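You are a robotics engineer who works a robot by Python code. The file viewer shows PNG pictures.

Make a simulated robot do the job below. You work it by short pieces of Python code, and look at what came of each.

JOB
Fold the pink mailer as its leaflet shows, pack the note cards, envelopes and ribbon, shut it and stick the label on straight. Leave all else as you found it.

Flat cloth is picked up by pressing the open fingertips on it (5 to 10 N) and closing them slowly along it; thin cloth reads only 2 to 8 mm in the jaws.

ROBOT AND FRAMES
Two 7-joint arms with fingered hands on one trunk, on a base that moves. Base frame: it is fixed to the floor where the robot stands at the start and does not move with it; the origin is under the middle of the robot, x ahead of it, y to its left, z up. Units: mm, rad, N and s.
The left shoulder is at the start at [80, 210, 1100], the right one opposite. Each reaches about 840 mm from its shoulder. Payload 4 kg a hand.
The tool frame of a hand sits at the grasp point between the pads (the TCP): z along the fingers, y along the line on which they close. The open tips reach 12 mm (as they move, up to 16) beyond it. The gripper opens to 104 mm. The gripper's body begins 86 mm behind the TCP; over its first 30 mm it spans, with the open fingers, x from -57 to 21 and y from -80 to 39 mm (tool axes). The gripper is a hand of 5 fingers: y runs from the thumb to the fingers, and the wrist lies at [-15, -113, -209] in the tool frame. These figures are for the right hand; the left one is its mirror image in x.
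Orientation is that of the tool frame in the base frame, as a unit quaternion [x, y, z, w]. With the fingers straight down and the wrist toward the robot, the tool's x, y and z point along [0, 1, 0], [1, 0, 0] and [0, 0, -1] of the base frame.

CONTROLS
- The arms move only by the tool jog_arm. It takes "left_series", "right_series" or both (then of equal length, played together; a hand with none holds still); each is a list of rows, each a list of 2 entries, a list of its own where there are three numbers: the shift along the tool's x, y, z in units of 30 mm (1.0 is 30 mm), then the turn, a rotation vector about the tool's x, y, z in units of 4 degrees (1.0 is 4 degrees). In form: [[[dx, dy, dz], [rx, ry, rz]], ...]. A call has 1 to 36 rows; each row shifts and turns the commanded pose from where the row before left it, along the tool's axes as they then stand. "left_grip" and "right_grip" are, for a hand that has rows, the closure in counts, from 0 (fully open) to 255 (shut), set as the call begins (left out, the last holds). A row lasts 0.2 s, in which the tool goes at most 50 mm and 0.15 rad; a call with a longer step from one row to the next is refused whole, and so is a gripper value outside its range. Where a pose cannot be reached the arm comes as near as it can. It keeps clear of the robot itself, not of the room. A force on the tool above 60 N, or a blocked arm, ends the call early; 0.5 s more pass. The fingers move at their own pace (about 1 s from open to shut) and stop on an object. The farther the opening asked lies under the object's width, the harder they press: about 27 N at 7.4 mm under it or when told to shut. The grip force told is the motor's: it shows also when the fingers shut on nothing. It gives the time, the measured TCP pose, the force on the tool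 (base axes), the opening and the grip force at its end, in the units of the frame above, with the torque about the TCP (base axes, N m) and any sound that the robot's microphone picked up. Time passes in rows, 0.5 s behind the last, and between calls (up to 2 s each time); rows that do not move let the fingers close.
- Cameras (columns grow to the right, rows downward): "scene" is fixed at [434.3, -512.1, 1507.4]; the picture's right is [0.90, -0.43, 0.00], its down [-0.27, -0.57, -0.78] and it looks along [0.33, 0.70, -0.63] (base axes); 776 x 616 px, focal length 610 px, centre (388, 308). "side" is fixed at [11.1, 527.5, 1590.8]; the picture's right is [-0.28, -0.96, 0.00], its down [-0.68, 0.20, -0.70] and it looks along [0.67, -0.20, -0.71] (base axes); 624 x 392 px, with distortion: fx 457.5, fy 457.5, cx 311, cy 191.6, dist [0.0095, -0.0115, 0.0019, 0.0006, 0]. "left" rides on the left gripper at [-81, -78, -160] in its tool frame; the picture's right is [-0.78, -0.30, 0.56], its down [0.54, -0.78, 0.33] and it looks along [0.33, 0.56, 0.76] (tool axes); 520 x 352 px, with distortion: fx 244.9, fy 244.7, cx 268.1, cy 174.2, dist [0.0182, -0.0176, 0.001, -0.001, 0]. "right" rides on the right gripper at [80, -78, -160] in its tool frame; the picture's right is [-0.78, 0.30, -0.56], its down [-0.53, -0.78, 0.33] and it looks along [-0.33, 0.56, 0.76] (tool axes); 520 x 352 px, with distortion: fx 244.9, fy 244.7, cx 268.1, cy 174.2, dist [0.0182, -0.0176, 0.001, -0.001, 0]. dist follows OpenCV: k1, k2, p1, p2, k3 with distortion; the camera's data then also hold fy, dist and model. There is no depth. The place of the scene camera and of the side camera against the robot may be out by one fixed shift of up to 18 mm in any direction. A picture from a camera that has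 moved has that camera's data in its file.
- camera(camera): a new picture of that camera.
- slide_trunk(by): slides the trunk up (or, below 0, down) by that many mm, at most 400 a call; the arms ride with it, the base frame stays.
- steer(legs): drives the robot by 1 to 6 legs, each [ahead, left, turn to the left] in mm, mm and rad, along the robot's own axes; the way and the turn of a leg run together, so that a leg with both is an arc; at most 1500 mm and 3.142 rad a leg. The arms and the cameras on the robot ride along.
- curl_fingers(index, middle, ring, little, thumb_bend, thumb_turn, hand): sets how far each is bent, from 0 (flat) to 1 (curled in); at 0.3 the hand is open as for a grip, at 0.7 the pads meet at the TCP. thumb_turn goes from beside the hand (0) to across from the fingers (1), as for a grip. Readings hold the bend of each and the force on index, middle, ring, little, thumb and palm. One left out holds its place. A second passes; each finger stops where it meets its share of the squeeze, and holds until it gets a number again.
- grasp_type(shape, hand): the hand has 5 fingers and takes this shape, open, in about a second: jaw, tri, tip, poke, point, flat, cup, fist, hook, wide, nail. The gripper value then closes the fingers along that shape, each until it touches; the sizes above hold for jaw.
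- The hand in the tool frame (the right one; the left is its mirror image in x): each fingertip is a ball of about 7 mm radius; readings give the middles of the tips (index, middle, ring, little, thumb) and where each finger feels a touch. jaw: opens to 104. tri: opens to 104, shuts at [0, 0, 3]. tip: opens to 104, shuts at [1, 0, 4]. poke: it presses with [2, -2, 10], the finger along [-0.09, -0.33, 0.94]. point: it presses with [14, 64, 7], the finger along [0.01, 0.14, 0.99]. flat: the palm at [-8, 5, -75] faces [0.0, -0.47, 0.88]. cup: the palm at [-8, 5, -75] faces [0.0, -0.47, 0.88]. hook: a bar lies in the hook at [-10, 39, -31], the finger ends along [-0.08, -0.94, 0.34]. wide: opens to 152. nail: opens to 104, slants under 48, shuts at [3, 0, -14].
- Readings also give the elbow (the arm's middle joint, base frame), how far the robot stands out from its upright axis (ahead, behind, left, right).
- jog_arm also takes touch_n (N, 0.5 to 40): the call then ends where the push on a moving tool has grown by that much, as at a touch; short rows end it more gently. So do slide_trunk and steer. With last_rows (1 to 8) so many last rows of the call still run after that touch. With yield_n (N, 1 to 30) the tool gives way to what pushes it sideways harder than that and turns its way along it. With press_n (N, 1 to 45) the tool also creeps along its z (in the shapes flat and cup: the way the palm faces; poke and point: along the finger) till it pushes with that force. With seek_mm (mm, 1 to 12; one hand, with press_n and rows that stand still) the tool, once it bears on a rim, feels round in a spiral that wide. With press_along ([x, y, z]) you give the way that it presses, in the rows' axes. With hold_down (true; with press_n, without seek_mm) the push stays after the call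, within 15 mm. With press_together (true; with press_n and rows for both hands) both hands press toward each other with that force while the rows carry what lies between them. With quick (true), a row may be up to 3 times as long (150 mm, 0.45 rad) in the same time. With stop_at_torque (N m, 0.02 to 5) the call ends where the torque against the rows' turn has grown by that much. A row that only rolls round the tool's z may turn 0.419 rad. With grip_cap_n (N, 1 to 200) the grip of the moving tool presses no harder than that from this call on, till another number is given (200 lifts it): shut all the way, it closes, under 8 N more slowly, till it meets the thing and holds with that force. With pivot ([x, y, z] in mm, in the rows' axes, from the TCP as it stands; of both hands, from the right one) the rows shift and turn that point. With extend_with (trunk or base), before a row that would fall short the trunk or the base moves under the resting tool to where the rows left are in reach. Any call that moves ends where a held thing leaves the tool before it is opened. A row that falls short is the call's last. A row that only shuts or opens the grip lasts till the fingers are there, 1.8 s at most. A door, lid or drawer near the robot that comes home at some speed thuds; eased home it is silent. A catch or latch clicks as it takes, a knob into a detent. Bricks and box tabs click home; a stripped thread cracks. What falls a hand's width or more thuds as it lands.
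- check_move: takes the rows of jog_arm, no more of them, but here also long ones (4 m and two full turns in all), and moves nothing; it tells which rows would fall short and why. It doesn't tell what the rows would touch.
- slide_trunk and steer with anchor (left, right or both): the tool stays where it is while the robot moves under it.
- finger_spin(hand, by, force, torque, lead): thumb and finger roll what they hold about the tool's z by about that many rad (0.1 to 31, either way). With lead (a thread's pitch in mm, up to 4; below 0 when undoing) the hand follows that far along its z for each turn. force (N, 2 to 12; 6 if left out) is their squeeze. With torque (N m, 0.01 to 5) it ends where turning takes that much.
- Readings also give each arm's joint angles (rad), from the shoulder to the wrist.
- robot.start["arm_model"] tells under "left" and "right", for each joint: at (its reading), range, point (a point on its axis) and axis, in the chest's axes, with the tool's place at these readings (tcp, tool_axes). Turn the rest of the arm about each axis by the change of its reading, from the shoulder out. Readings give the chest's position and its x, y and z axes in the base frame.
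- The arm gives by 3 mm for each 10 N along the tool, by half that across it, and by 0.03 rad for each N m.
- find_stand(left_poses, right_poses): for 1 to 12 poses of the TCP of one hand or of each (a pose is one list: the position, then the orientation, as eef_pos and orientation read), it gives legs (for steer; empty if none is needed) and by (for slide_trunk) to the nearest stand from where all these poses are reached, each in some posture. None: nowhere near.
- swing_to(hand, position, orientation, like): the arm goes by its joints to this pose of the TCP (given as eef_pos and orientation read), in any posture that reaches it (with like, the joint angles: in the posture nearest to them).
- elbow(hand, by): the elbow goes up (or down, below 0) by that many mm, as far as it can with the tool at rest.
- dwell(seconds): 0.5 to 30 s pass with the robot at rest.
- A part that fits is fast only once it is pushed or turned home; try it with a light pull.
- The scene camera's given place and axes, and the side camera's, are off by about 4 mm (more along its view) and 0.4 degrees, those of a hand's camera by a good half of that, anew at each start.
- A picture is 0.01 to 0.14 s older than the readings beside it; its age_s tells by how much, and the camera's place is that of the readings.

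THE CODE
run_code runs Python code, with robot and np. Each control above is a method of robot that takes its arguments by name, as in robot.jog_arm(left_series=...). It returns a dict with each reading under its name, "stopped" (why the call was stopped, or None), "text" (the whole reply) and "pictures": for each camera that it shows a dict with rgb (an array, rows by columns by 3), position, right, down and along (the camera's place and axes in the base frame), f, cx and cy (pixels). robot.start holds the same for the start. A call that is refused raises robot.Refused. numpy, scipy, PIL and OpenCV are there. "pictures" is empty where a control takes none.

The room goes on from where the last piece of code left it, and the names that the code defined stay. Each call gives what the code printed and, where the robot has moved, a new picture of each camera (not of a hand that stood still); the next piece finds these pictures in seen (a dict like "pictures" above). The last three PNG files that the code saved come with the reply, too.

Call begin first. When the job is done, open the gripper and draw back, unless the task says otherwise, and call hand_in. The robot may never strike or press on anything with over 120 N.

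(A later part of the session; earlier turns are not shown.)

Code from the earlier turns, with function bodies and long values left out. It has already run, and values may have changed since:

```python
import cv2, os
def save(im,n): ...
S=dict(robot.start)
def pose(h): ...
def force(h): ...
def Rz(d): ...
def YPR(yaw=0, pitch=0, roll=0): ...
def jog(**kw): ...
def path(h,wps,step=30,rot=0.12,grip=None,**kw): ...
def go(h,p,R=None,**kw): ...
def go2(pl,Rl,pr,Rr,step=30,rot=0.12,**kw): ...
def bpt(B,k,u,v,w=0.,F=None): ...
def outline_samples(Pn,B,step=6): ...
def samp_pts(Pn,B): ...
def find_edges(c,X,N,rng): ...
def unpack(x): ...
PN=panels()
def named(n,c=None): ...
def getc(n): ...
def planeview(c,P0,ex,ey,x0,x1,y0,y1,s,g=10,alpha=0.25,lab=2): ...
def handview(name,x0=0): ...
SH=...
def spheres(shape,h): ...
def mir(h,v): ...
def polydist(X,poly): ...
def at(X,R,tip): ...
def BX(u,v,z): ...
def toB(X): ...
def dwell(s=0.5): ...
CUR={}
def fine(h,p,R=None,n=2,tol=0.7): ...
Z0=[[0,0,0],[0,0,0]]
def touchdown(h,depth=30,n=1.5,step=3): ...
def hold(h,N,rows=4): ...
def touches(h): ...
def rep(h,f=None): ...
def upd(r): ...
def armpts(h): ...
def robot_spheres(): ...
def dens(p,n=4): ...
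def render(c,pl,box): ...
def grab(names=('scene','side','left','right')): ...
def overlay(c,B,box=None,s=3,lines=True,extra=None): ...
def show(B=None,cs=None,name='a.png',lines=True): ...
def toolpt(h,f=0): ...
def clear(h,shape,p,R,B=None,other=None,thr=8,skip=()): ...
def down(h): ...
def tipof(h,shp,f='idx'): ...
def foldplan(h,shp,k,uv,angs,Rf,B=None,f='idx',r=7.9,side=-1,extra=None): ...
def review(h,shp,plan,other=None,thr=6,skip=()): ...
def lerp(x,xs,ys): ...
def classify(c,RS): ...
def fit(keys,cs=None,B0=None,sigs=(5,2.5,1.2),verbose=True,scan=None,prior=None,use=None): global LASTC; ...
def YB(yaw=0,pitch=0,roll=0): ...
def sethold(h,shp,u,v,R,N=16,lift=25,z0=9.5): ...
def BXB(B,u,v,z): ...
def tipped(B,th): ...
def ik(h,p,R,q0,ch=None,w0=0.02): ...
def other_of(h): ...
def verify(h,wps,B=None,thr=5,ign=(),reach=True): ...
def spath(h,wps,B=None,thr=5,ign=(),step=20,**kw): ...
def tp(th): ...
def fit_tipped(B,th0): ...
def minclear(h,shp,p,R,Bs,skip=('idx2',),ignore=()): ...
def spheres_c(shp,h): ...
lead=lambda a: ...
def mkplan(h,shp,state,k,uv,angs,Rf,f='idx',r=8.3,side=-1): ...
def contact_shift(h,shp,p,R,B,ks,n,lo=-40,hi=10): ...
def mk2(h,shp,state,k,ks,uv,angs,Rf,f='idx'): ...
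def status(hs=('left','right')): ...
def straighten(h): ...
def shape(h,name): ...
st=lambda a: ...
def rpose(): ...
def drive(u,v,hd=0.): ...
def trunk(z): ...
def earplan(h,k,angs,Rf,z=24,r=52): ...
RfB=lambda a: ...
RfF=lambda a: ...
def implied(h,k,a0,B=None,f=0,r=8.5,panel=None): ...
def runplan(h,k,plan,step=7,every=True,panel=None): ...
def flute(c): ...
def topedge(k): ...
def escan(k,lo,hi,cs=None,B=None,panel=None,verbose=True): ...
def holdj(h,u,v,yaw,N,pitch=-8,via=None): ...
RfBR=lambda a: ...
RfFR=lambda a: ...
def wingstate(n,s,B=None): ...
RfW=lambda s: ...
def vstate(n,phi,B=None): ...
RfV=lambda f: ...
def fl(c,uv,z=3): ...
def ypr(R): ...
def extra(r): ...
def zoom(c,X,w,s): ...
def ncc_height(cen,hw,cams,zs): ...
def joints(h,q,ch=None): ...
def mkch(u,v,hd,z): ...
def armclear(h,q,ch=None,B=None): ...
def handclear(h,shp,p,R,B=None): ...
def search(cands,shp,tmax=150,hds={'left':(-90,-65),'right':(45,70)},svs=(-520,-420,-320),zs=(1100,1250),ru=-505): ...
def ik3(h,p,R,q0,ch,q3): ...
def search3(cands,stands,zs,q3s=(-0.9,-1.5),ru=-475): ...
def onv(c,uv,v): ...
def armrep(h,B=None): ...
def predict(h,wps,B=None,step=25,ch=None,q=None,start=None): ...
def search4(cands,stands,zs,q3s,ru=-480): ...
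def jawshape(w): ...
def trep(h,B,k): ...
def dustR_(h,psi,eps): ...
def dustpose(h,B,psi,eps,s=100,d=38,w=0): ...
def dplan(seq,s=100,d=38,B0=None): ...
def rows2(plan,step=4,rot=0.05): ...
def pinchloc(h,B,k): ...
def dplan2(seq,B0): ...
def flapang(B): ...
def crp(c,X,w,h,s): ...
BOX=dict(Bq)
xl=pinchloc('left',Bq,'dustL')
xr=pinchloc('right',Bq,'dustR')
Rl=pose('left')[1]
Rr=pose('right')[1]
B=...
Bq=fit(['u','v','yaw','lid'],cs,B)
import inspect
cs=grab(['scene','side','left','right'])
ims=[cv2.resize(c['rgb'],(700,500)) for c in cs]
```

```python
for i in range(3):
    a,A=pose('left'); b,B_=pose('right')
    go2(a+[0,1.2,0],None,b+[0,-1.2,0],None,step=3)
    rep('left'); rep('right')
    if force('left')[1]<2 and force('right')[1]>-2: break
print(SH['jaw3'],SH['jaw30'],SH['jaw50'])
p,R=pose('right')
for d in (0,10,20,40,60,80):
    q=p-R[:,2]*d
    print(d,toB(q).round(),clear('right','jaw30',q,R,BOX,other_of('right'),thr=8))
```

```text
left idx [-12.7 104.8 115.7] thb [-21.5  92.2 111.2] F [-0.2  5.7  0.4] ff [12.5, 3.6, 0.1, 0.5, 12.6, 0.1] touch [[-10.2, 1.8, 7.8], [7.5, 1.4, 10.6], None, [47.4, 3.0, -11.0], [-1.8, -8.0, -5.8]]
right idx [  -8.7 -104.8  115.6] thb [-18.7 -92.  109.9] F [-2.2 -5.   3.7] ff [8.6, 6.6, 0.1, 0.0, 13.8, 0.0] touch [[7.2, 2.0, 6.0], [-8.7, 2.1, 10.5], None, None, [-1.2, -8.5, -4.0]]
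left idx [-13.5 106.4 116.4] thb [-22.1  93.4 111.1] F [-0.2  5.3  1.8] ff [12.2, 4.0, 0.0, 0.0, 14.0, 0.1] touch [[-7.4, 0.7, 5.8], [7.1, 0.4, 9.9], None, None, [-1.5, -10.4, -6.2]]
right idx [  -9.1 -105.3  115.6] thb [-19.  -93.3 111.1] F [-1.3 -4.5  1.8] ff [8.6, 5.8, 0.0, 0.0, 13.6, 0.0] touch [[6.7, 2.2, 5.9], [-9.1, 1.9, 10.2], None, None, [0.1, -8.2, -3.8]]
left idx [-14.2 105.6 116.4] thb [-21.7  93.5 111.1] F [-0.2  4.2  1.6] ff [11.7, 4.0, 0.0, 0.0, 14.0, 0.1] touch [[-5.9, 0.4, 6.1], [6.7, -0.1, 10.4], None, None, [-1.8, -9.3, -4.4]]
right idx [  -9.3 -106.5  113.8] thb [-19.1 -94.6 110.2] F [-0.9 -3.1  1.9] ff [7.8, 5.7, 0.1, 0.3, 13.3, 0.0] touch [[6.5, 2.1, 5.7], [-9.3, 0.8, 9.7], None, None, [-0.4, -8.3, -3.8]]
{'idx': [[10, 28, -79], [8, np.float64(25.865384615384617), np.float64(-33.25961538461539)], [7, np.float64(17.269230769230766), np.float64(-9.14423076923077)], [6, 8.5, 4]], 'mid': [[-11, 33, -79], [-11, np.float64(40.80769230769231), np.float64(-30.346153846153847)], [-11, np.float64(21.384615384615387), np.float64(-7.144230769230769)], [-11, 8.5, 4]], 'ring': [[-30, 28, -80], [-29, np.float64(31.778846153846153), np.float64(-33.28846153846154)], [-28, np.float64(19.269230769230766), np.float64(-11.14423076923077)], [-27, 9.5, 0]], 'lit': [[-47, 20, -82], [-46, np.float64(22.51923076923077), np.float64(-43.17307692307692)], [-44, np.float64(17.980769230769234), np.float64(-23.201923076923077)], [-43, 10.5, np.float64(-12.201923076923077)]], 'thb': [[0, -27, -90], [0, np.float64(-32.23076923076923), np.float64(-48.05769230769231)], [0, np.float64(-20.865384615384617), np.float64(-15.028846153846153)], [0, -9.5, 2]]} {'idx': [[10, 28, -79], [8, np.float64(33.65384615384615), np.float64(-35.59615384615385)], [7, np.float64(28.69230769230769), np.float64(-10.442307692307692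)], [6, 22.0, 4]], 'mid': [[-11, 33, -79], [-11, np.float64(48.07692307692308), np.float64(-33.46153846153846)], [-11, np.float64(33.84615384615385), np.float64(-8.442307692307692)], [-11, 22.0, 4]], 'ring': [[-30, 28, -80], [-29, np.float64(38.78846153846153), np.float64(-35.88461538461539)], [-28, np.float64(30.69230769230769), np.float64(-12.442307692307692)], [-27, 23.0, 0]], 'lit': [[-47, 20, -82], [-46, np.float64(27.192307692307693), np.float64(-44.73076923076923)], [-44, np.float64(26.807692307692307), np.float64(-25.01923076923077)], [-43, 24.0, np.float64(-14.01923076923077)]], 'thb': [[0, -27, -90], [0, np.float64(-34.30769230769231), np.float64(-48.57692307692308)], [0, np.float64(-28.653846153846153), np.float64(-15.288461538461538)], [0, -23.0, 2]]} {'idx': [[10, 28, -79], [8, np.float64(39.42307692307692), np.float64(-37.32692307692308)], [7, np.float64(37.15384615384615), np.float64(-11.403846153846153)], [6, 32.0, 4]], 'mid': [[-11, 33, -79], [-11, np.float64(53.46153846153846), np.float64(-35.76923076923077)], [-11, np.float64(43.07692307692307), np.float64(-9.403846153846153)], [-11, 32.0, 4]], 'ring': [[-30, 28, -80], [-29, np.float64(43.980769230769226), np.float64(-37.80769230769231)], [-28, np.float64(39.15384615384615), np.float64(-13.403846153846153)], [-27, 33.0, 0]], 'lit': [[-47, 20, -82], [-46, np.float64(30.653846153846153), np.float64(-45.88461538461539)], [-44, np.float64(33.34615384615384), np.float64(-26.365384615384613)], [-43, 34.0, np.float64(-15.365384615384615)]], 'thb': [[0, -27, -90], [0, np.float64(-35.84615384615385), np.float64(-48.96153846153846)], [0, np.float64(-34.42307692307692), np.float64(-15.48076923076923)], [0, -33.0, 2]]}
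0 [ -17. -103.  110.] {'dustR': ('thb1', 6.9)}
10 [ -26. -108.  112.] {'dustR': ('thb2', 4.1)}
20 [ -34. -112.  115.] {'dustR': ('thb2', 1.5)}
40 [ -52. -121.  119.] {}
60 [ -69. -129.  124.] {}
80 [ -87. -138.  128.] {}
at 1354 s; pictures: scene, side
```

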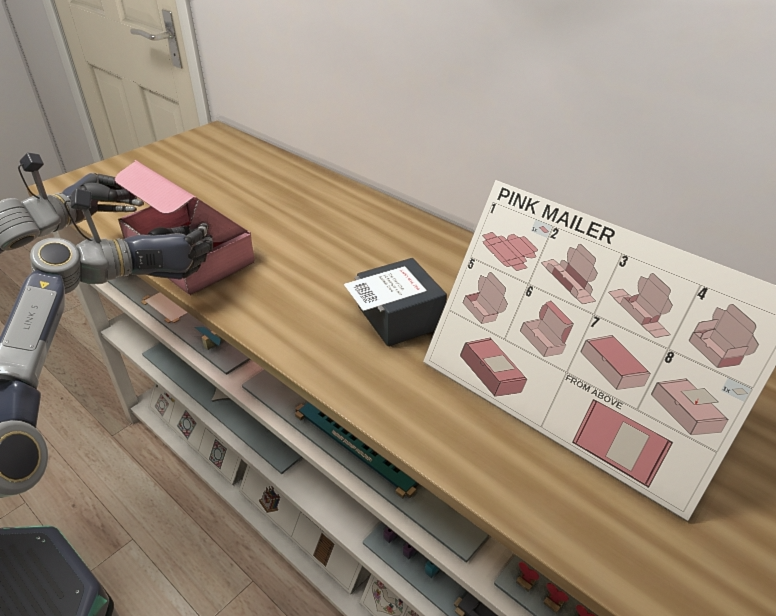

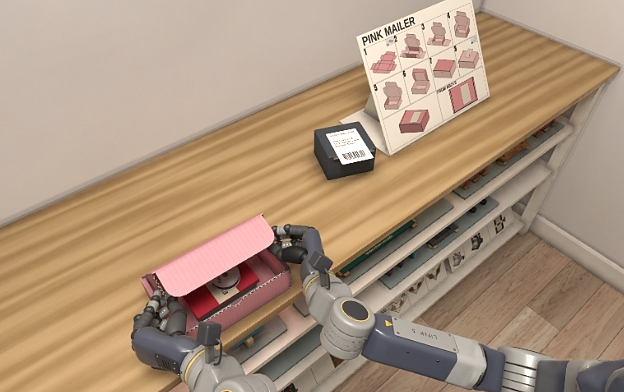

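```python
for i in range(3):
    a,A=pose('left'); b,B_=pose('right')
    go2(a+[0,1.3,0],None,b+[0,-1.3,0],None,step=3)
    rep('left'); rep('right')
    if force('left')[1]<2 and force('right')[1]>-2: break
cs=grab(['scene','side','left','right'])
Bq=fit(['u','v','yaw','lid','tuck'],cs,BOX)
show(Bq,cs,'a.png')
```

```text
left idx [-14.4 107.7 116. ] thb [-22.3  95.7 109.6] F [1.3 2.4 1.1] ff [11.4, 3.5, 0.1, 0.1, 13.3, 0.1] touch [[-6.7, 0.5, 6.4], [8.4, 0.0, 9.6], None, None, [0.1, -7.9, -2.7]]
right idx [  -9.9 -104.9  114.5] thb [-18.7 -94.2 109.9] F [-1.6 -3.3  2.2] ff [7.1, 6.3, 0.0, 0.0, 13.0, 0.1] touch [[6.2, 1.3, 6.1], [-9.3, 1.2, 10.3], None, None, [-0.1, -7.4, -2.7]]
left idx [-16.3 106.7 114.7] thb [-23.   96.1 108.9] F [0.6 3.8 2.1] ff [11.3, 3.9, 0.1, 0.0, 13.8, 0.0] touch [[-6.2, -0.2, 6.4], [7.6, -0.8, 8.7], None, None, [0.3, -8.4, -1.2]]
right idx [  -9.3 -107.5  113.7] thb [-17.8 -95.9 109.8] F [-2.2 -2.9  2.4] ff [7.9, 5.4, 0.0, 0.2, 12.9, 0.0] touch [[5.7, 0.4, 6.5], [-8.9, 0.8, 8.7], None, None, [-0.1, -6.6, -3.2]]
left idx [-16.6 107.3 114.4] thb [-23.3  96.7 108.6] F [0.5 2.4 1.5] ff [11.1, 3.7, 0.0, 0.1, 13.4, 0.0] touch [[-6.6, 0.4, 5.4], [8.8, -1.1, 8.6], None, None, [0.7, -7.3, -1.2]]
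right idx [  -9.5 -106.9  113.3] thb [-18.  -95.3 109.4] F [-2.1 -2.6  3. ] ff [7.2, 5.7, 0.0, 0.3, 12.8, 0.0] touch [[5.9, 1.1, 6.0], [-9.6, -0.2, 8.6], None, None, [-0.1, -6.6, -1.5]]
{'u': -102.6, 'v': 28.2, 'yaw': -1.6, 'z': 821.5, 'front': 89.0, 'back': 90.0, 'lid': 39.1, 'tuck': 73.2, 'dustL': 92.0, 'earFL': 89.0, 'earBL': 89.0, 'sideL': 90.0, 'spineL': 90.0, 'innerL': 90.0, 'dustR': 93.0, 'earFR': 89.0, 'earBR': 89.0, 'sideR': 90.0, 'spineR': 90.0, 'innerR': 90.0}
at 1356 s; pictures: scene, side, a.png
```

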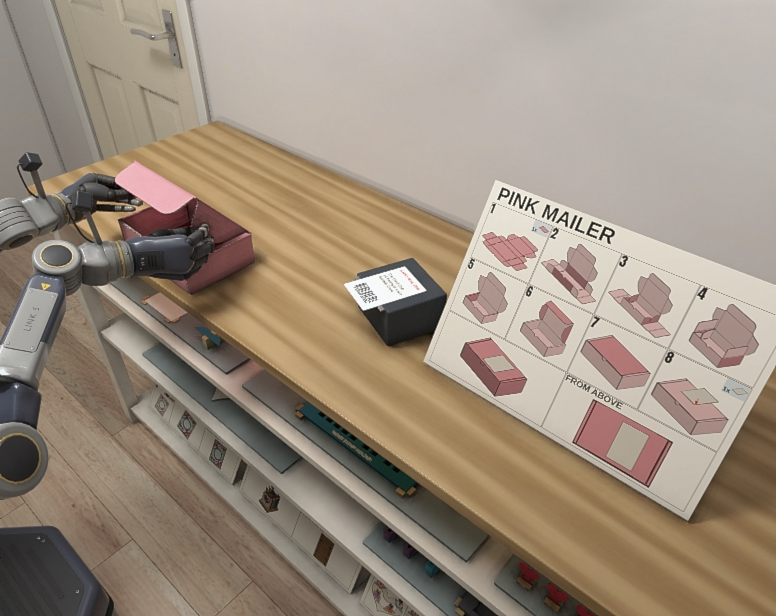

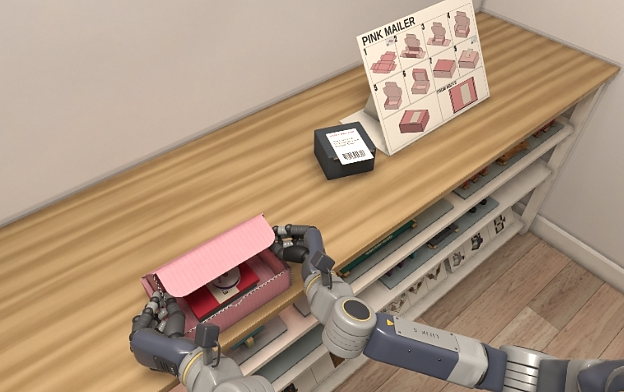

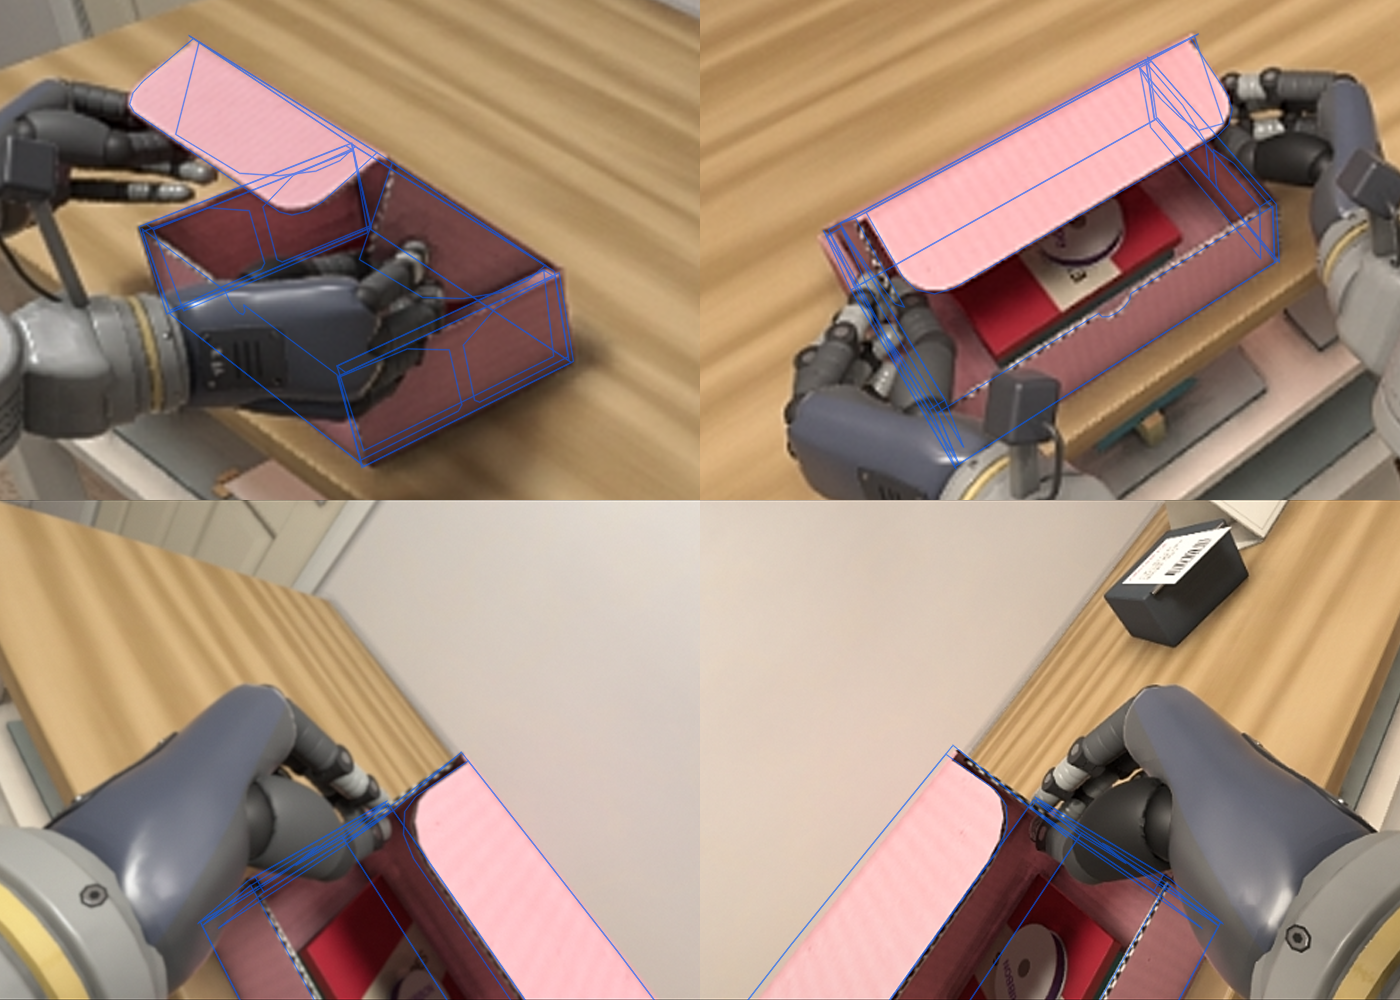

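```python
BOX.update(Bq); BOX['tuck']=70
p,R=pose('right')
jog(right_series=[Z0]*3,right_grip=180)
CUR['right']='jaw30'
rep('right'); rep('left'); print(S['right_gripper_width'])
cs=grab(['scene','side','left','right'])
Bq=fit(['u','v','yaw','lid'],cs,BOX)
show(Bq,cs,'a.png')
p,R=pose('right')
q=p+Rz(BOX['yaw'])@np.array([-45,-8,6.]); q2=q+Rz(BOX['yaw'])@np.array([-50,-40,15.])
print(verify('right',[(q,R),(q2,R)],Bq,thr=4))
```

```text
right idx [  -3.5 -123.5  114.1] thb [-25.4 -83.4 109.9] F [-0.4 -0.4  0.6] ff [0.0, 0.0, 0.0, 0.1, 0.0, 0.0] touch None
left idx [-15.3 107.3 113.4] thb [-21.2  97.7 108.9] F [-0.6  2.   2.7] ff [11.4, 3.0, 0.1, 0.0, 14.1, 0.1] touch [[-7.6, -1.1, 6.2], [9.9, -2.3, 5.9], None, None, [-0.8, -6.5, -0.5]]
31.9
{'u': -103.3, 'v': 25.1, 'yaw': -2.3, 'z': 821.5, 'front': 89.0, 'back': 90.0, 'lid': 39.1, 'tuck': 70.0, 'dustL': 92.0, 'earFL': 89.0, 'earBL': 89.0, 'sideL': 90.0, 'spineL': 90.0, 'innerL': 90.0, 'dustR': 93.0, 'earFR': 89.0, 'earBR': 89.0, 'sideR': 90.0, 'spineR': 90.0, 'innerR': 90.0}
True
at 1360 s; pictures: scene, right, side, a.png
```

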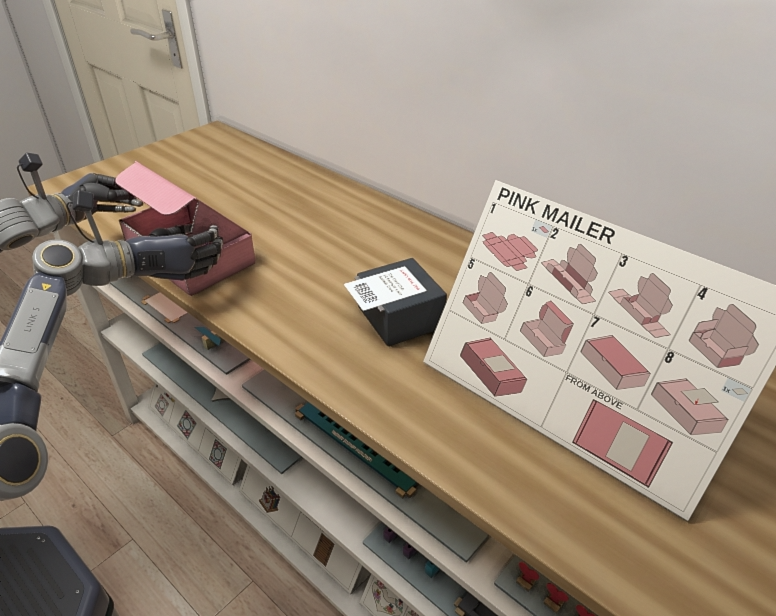

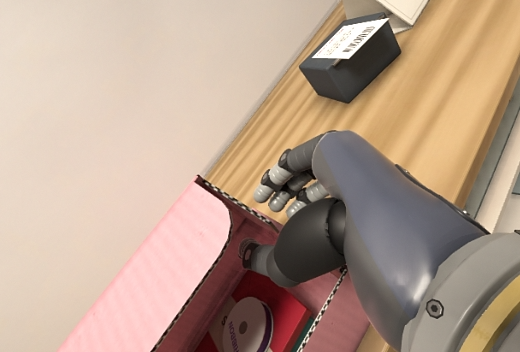

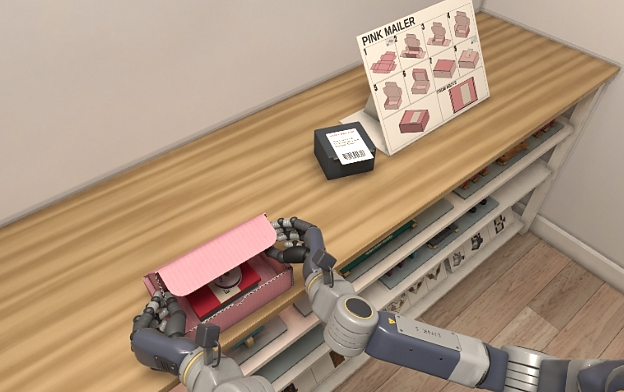

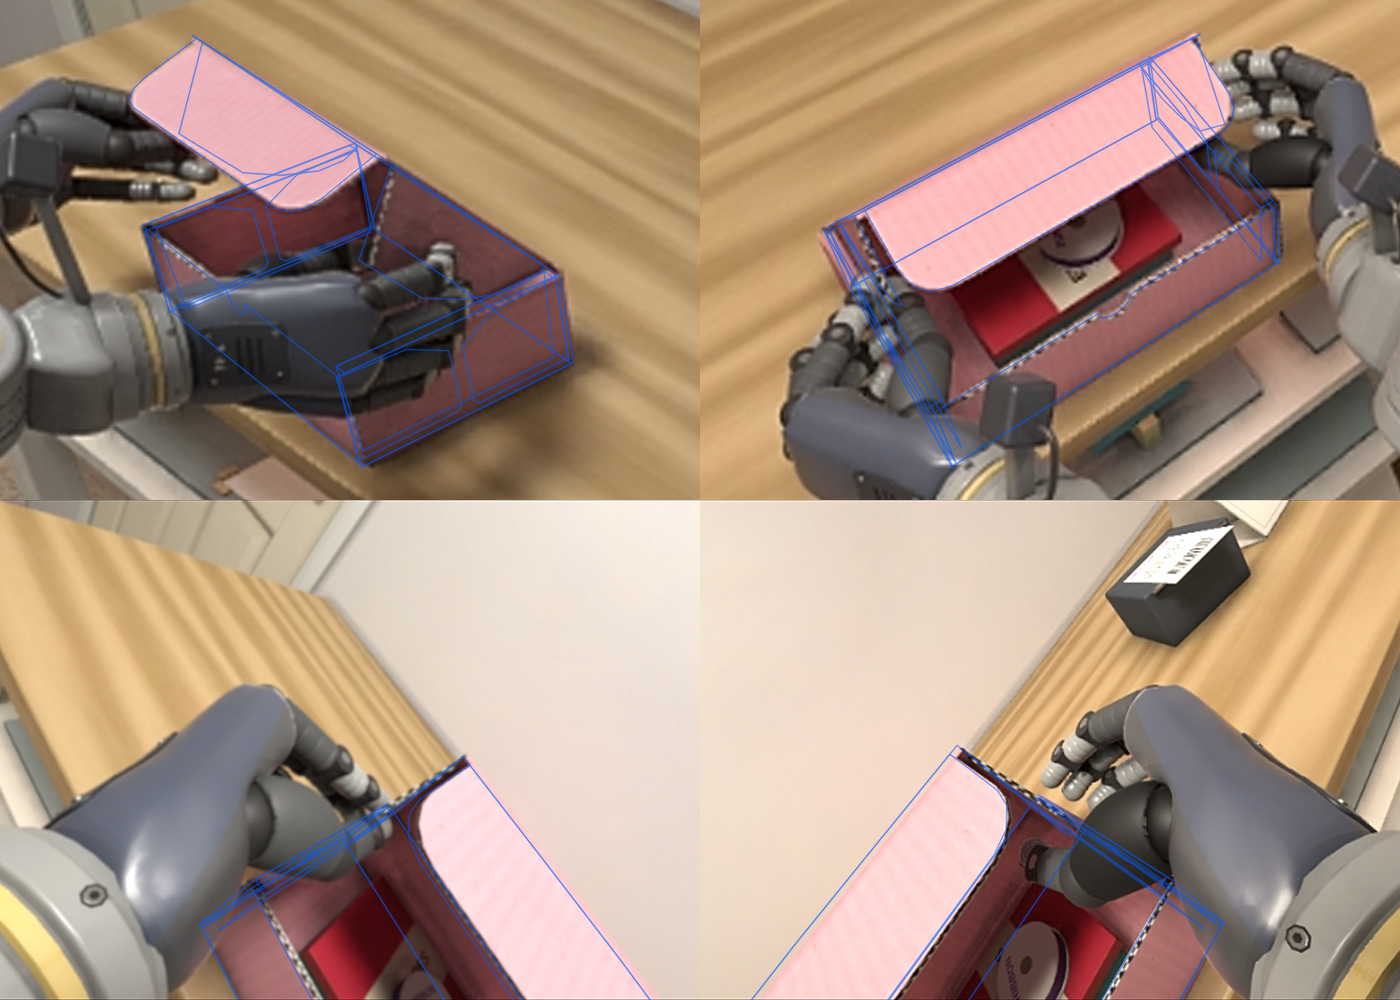

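```python
BOX.update(Bq)
path('right',[(q,R),(q2,R)],step=15)
rep('right'); rep('left')
def straddle(B,a,d,v,r=8.0):
    f=bpt(B,'lid',273.9-a,v,-r); t=bpt(B,'tuck',273.9+d,v,-r)
    y=f-t; L=np.linalg.norm(y); yb=Rz(-B['yaw'])@y
    pit=np.degrees(np.arctan2(yb[2],yb[0]))
    R=YPR(B['yaw'],pit,0); p=(f+t)/2-R@np.array([0,0,3.])
    return p,R,L,pit
for th,ph,a,d in ((39,70,7,20),(45,72,8,19),(52,72,10,17),(60,72,12,15),(66,72,13,14),(66,102,20,35),(60,72,20,35)):
    p_,R_,L,pit=straddle(dict(BOX,lid=th,tuck=ph),a,d,0)
    print(th,ph,toB(p_).round(),round(L,1),round(pit,1),clear('right','jaw30',p_,R_,dict(BOX,lid=th,tuck=ph),other_of('left') if False else other_of('right'),thr=6))
p_,R_,L,pit=straddle(BOX,7,20,0)
p0,R0_=pose('right')
w=[(p0+[-20,-30,90],R0_),(BX(-70,-90,250),YB(0,15,30)),(p_+[0,0,40],R_),(p_+[0,0,12],R_)]
print(verify('right',w,BOX,thr=5))
print(predict('right',w))
```

```text
right idx [ -94.7 -166.5  133.3] thb [-117.  -126.8  129.1] F [ 0.6 -0.8  0.5] ff [0.1, 0.0, 0.0, 0.1, 0.0, 0.1] touch None
left idx [-15.7 110.1 113.2] thb [-21.6 100.4 108.7] F [-0.6  2.   2.5] ff [11.5, 2.6, 0.1, 0.0, 14.3, 0.1] touch [[-6.9, -0.7, 6.0], [10.0, -2.4, 4.8], None, None, [-0.6, -7.2, -1.1]]
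39 70 [-21.  -0. 176.] 32.2 -2.6 {'lid': ('idx2', 3.9), 'tuck': ('thb2', 2.6)}
45 72 [-31.  -0. 165.] 31.9 2.7 {'lid': ('idx2', 3.9), 'tuck': ('thb2', 2.9)}
52 72 [-41.   0. 152.] 31.5 5.5 {'lid': ('mid2', 3.7), 'tuck': ('thb2', 3.4)}
60 72 [-50.  -0. 135.] 31.3 9.2 {'lid': ('idx2', 3.3), 'tuck': ('thb2', 3.9), 'other': ('cam', 'cam', 9.6)}
66 72 [-56.  -0. 122.] 31.3 13.1 {'lid': ('idx2', 3.1), 'tuck': ('thb2', 4.1), 'other': ('cam', 'cam', -15.1)}
66 102 [-54.  -0. 107.] 48.5 40.9 {'lid': ('idx2', -2.3), 'tuck': ('thb2', -0.8), 'other': ('cam', 'wrist', -41.9)}
60 72 [-54.  -0. 127.] 54.6 15.3 {'lid': ('mid2', -4.4), 'tuck': ('thb2', -1.9), 'other': ('cam', 'cam', -16.6)}
True
pred {'err': -0.0, 'margin': 32} q [ 0.1   1.59 -1.23  1.02  0.93 -1.5   0.89] elb [-390. -222. 1130.]
None
at 1362 s; pictures: scene, right, side
```

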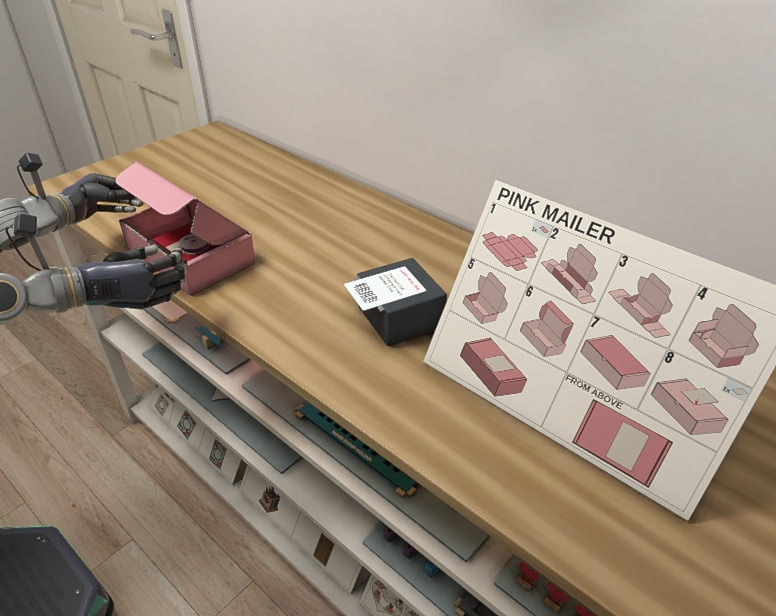

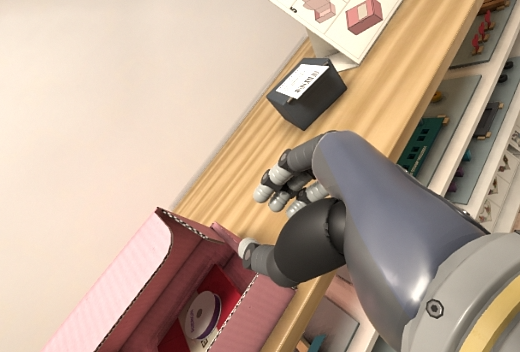

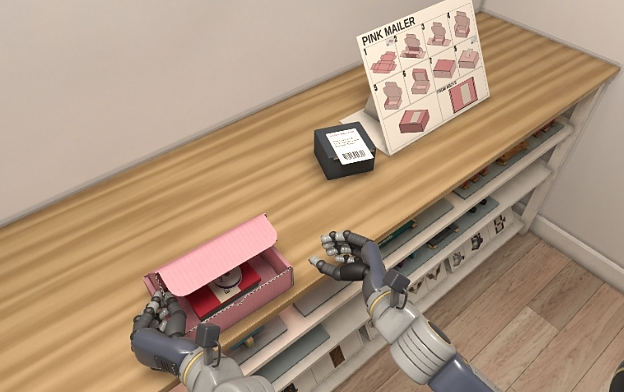

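```python
p_,R_,L,pit=straddle(BOX,7,20,0)
R_=YB(0,0,0)
w=[(p0+[-20,-30,90],R0_),(BX(-70,-90,250),YB(0,15,30)),(p_+[0,0,40],R_),(p_+[0,0,14],R_)]
path('right',w,step=25,rot=0.11,grip=210)
rep('right'); rep('left'); print(S['right_gripper_width'], np.round(S['right_joint angles'],2))
cs=grab(['scene','side','left','right'])
Bq=fit(['u','v','yaw','lid','tuck'],cs,BOX)
show(Bq,cs,'a.png')
trep('right',Bq,'lid'); trep('right',Bq,'tuck')
```

```text
right idx [ -3.    6.8 184.8] thb [-36.    0.9 186.1] F [1.1 0.6 0. ] ff [0.0, 0.1, 0.0, 0.0, 0.1, 0.1] touch None
left idx [-13.7 111.2 115. ] thb [-22.6 100.7 108.9] F [0.8 0.  1. ] ff [8.6, 2.6, 0.1, 0.0, 11.9, 0.1] touch [[-8.1, -0.1, 5.6], [9.5, -1.4, 5.8], None, None, [-2.6, -5.5, 0.5]]
20.7 [ 0.13  1.61 -1.28  1.09  0.94 -1.47  0.95]
{'u': -106.1, 'v': 24.5, 'yaw': -3.5, 'z': 821.5, 'front': 89.0, 'back': 90.0, 'lid': 39.1, 'tuck': 72.5, 'dustL': 92.0, 'earFL': 89.0, 'earBL': 89.0, 'sideL': 90.0, 'spineL': 90.0, 'innerL': 90.0, 'dustR': 93.0, 'earFR': 89.0, 'earBR': 89.0, 'sideR': 90.0, 'spineR': 90.0, 'innerR': 90.0}
[[274.0, 7.0, -20.0], [274.0, -9.0, -21.0], [296.0, 1.0, 5.0]] F [1.1 0.6 0. ] ff [0.0, 0.1, 0.0, 0.0, 0.1, 0.1] w 20.7
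[[255.0, 7.0, -6.0], [254.0, -9.0, -7.0], [285.0, 1.0, -19.0]] F [1.1 0.6 0. ] ff [0.0, 0.1, 0.0, 0.0, 0.1, 0.1] w 20.7
at 1367 s; pictures: scene, right, side, a.png
```

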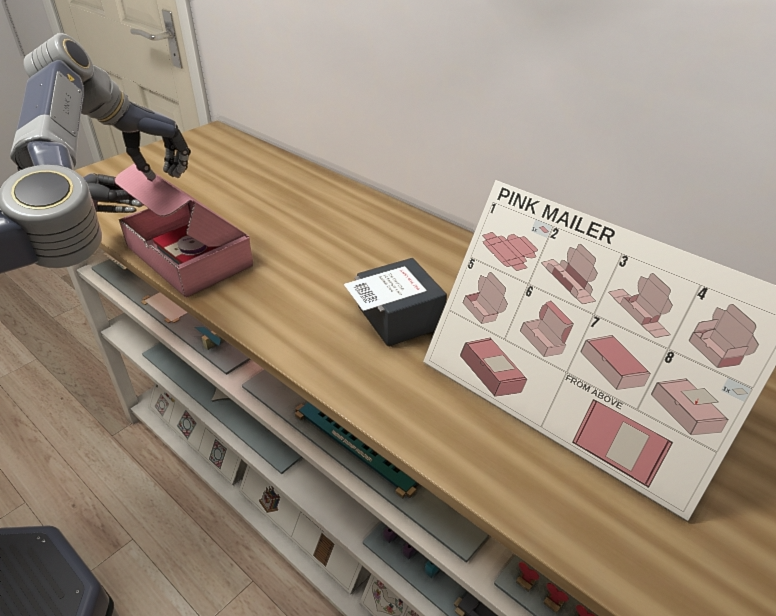

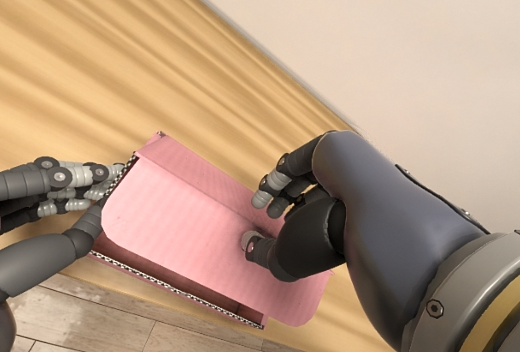

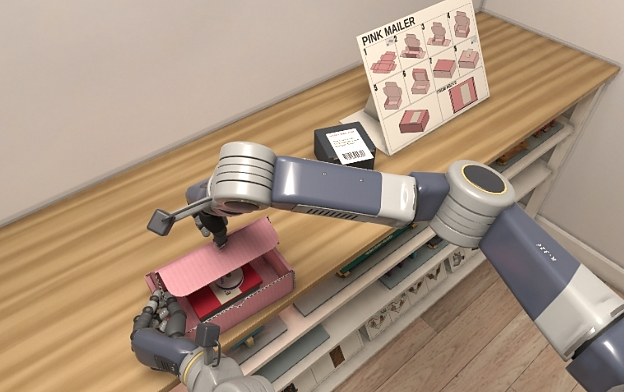

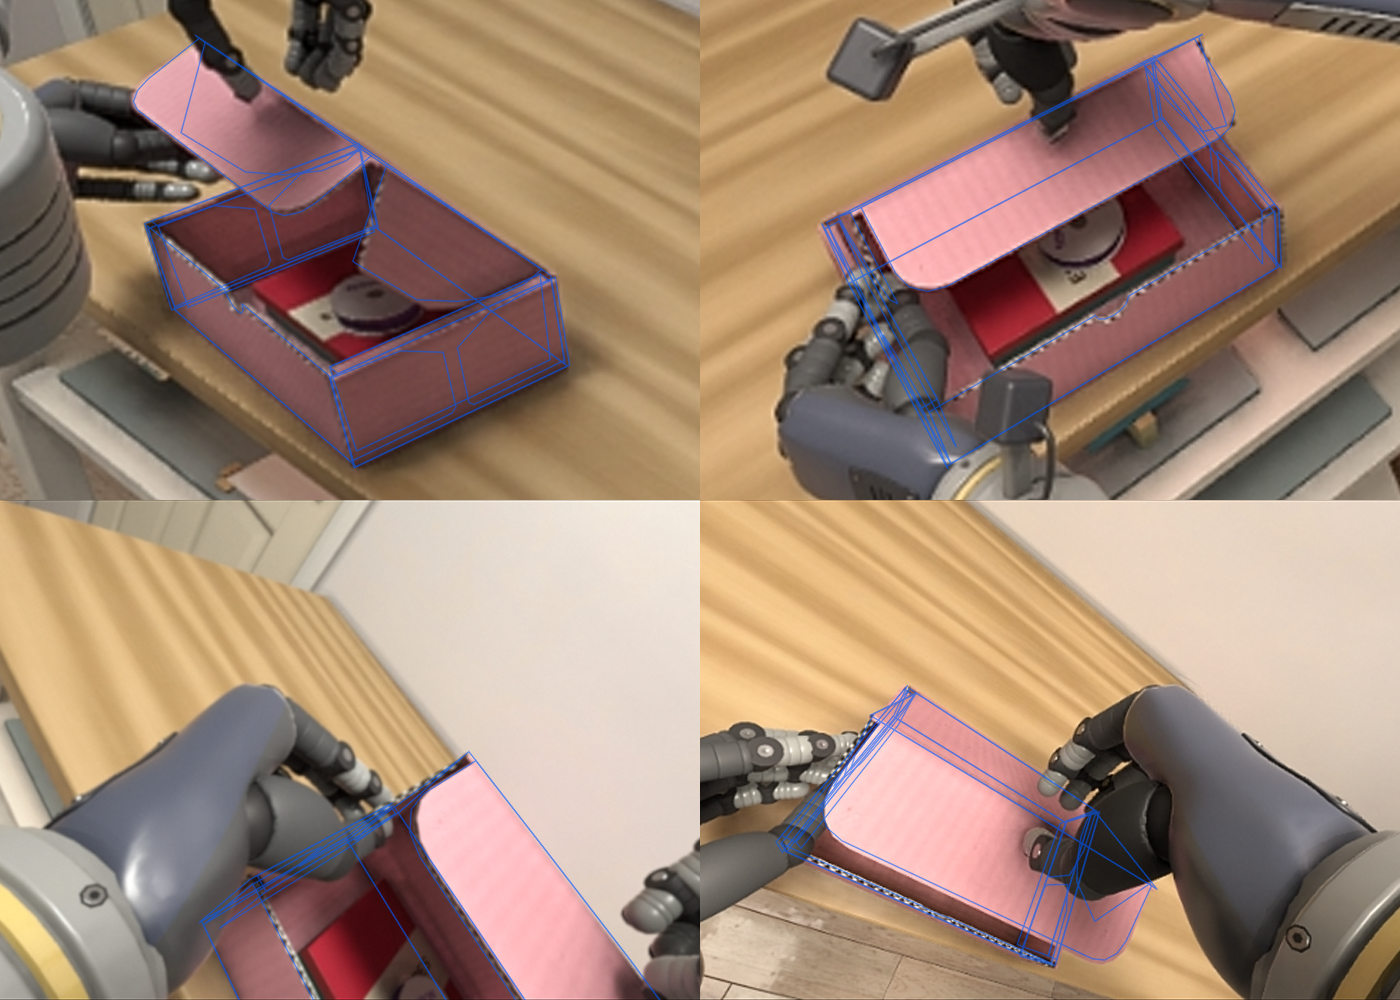

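```python
BOX.update(Bq)
p_,R_,L,pit=straddle(BOX,7,21,0)
R_=YB(0,0,0)
go('right',p_+[0,0,5],R_,step=5)
trep('right',BOX,'lid'); trep('right',BOX,'tuck')
for i in range(4):
    go('right',p_+[0,0,2-2*i],R_,step=3)
    trep('right',BOX,'lid'); trep('right',BOX,'tuck'); print('   left',force('left').round(1))
    if force('right')[2]>2.2: break
cs=grab(['scene','side','left','right'])
Bq=fit(['u','v','yaw','lid','tuck'],cs,BOX)
show(Bq,cs,'a.png')
```

```text
[[271.0, 6.0, -9.0], [271.0, -10.0, -10.0], [292.0, -0.0, 16.0]] F [ 0.1 -0.4 -0.4] ff [0.0, 0.1, 0.0, 0.1, 0.1, 0.0] w 20.7
[[265.0, 6.0, 0.0], [263.0, -10.0, -0.0], [295.0, -0.0, -13.0]] F [ 0.1 -0.4 -0.4] ff [0.0, 0.1, 0.0, 0.1, 0.1, 0.0] w 20.7
[[268.0, 5.0, -7.0], [268.0, -12.0, -8.0], [290.0, -1.0, 18.0]] F [ 0.1  0.5 -1.2] ff [0.0, 0.0, 0.0, 0.1, 0.1, 0.0] w 20.7
[[266.0, 5.0, 3.0], [265.0, -12.0, 3.0], [296.0, -1.0, -10.0]] F [ 0.1  0.5 -1.2] ff [0.0, 0.0, 0.0, 0.1, 0.1, 0.0] w 20.7
   left [1.  1.  2.1]
[[267.0, 6.0, -7.0], [267.0, -11.0, -8.0], [289.0, 0.0, 18.0]] F [ 0.8 -0.5  0.5] ff [0.0, 0.0, 0.0, 0.1, 0.7, 0.0] w 20.8
[[265.0, 6.0, 4.0], [264.0, -11.0, 4.0], [296.0, 0.0, -9.0]] F [ 0.8 -0.5  0.5] ff [0.0, 0.0, 0.0, 0.1, 0.7, 0.0] w 20.8
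   left [-1.2  1.   1. ]
[[269.0, 7.0, -8.0], [267.0, -11.0, -9.0], [287.0, 2.0, 13.0]] F [0.2 1.2 2.8] ff [0.8, 0.7, 0.3, 0.0, 2.4, 0.1] w 19.9
[[265.0, 7.0, 3.0], [264.0, -11.0, 4.0], [290.0, 2.0, -8.0]] F [0.2 1.2 2.8] ff [0.8, 0.7, 0.3, 0.0, 2.4, 0.1] w 19.9
   left [-1.  -0.6 -0.9]
{'u': -106.3, 'v': 24.3, 'yaw': -3.5, 'z': 821.5, 'front': 89.0, 'back': 90.0, 'lid': 38.5, 'tuck': 76.3, 'dustL': 92.0, 'earFL': 89.0, 'earBL': 89.0, 'sideL': 90.0, 'spineL': 90.0, 'innerL': 90.0, 'dustR': 93.0, 'earFR': 89.0, 'earBR': 89.0, 'sideR': 90.0, 'spineR': 90.0, 'innerR': 90.0}
at 1370 s; pictures: scene, right, side, a.png
```

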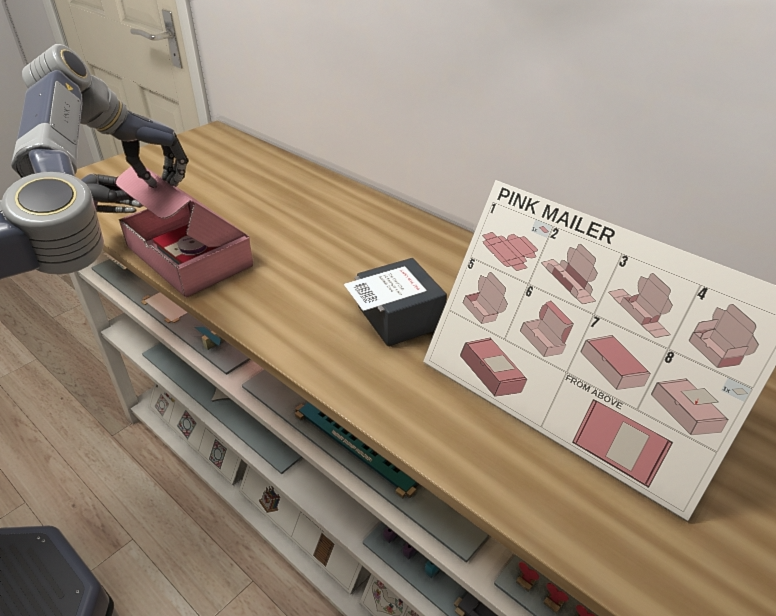

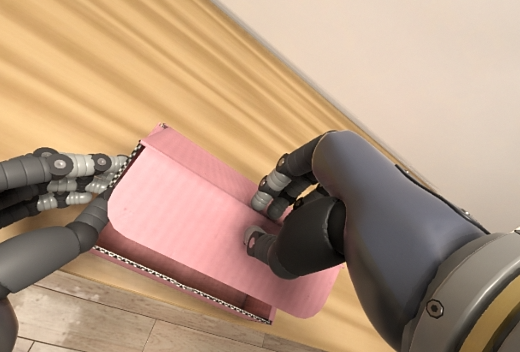

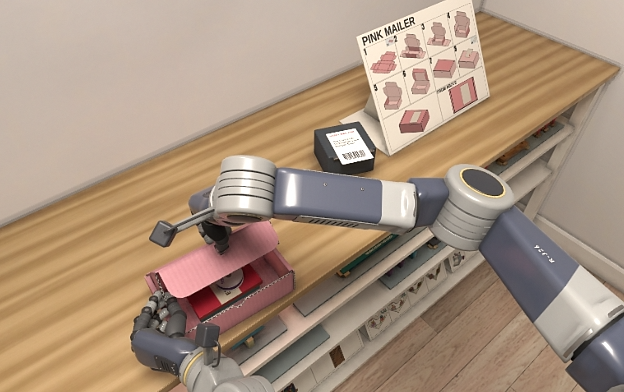

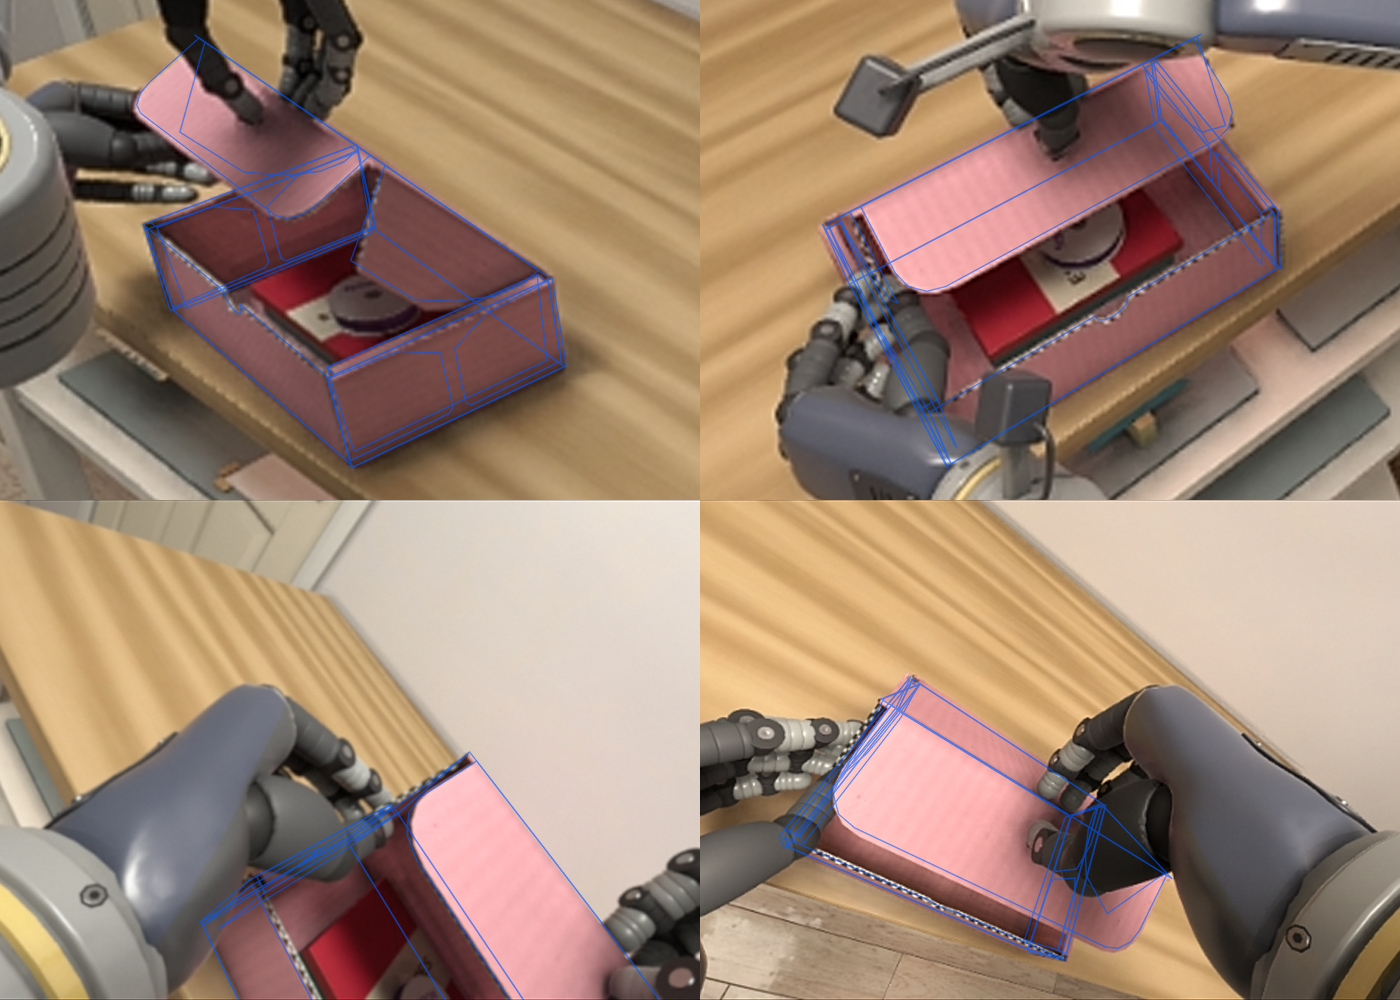

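```python
BOX.update(Bq)
jog(left_series=[Z0]*3,left_grip=180); CUR['left']='jaw30'
rep('left'); rep('right')
p,R=pose('left')
q=p+Rz(BOX['yaw'])@np.array([-45,8,4.]); q2=q+Rz(BOX['yaw'])@np.array([-40,60,5.]); q3=q2+Rz(BOX['yaw'])@np.array([-10,70,40.])
spath('left',[(q,R),(q2,R),(q3,R)],BOX,thr=3,step=15)
rep('right')
cs=grab(['scene','side','left','right'])
Bq=fit(['u','v','yaw','lid','tuck'],cs,BOX)
show(Bq,cs,'a.png')
```

```text
left idx [ -5.6 128.2 112.4] thb [-26.4  86.1 107.7] F [0.4 0.2 0.5] ff [0.0, 0.0, 0.1, 0.1, 0.0, 0.1] touch None
right idx [ -5.5   6.6 171.2] thb [-35.6   0.3 171. ] F [-0.2 -0.5  1.2] ff [0.1, 0.0, 0.1, 0.1, 0.7, 0.0] touch [None, None, None, None, [2.8, -15.6, 10.9]]
near: {'dustL': (('thb2', 2.9), array([-126.,  137.,  929.]))}
Traceback (most recent call last):
  File "code158", line 7, in <module>
    spath('left',[(q,R),(q2,R),(q3,R)],BOX,thr=3,step=15)
    ~~~~~^^^^^^^^^^^^^^^^^^^^^^^^^^^^^^^^^^^^^^^^^^^^^^^^
  File "code32", line 19, in spath
    if not verify(h,wps,B,thr,ign): raise RuntimeError('path not clear')
                                    ^^^^^^^^^^^^^^^^^^^^^^^^^^^^^^^^^^^^
RuntimeError: path not clear
at 1371 s; pictures: scene, right, left, side
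```

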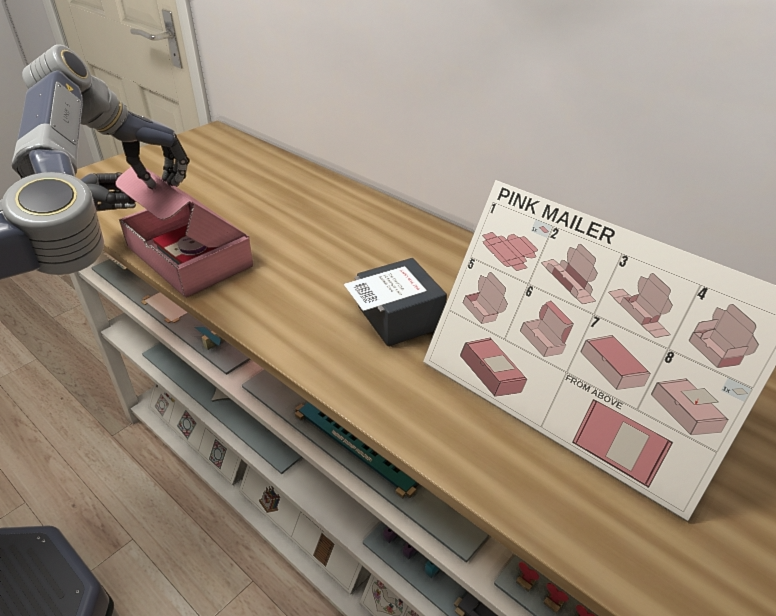

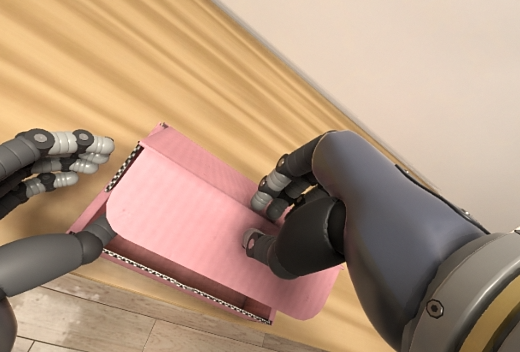

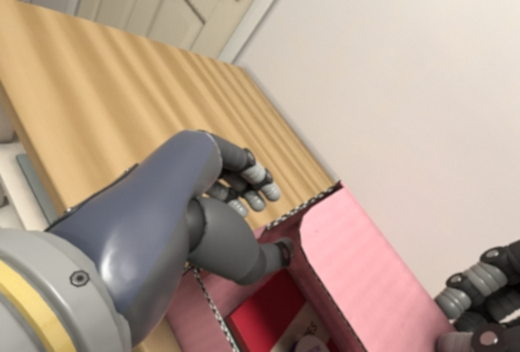

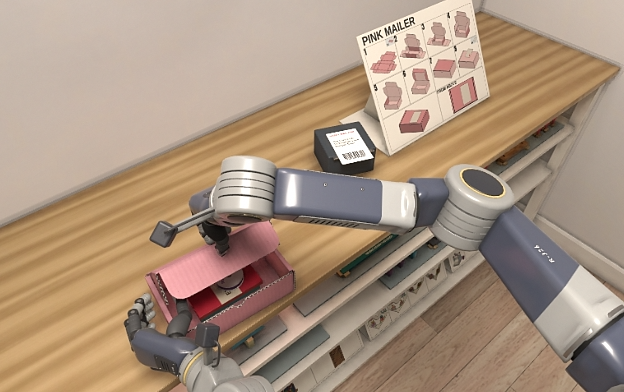

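```python
p,R=pose('left')
q=p+Rz(BOX['yaw'])@np.array([-45,1,3.]); q2=q+Rz(BOX['yaw'])@np.array([-40,60,5.]); q3=q2+Rz(BOX['yaw'])@np.array([-10,70,40.])
spath('left',[(q,R),(q2,R),(q3,R)],BOX,thr=2,step=15)
rep('right')
cs=grab(['scene','side','left','right'])
Bq=fit(['u','v','yaw','lid','tuck'],cs,BOX)
show(Bq,cs,'a.png')
```

```text
STOPPED stopped in row 3 (right hand): the held thing left the tool; the commanded pose is now the measured one
right idx [ -3.9   6.3 170.1] thb [-37.8   0.1 170.2] F [-0.5  1.1  0.6] ff [0.0, 0.0, 0.0, 0.0, 0.9, 0.0] touch [None, None, None, None, [2.6, -18.3, 11.4]]
{'u': -106.4, 'v': 24.0, 'yaw': -3.9, 'z': 821.5, 'front': 89.0, 'back': 90.0, 'lid': 39.0, 'tuck': 75.6, 'dustL': 92.0, 'earFL': 89.0, 'earBL': 89.0, 'sideL': 90.0, 'spineL': 90.0, 'innerL': 90.0, 'dustR': 93.0, 'earFR': 89.0, 'earBR': 89.0, 'sideR': 90.0, 'spineR': 90.0, 'innerR': 90.0}
at 1372 s; pictures: scene, left, side, a.png
```

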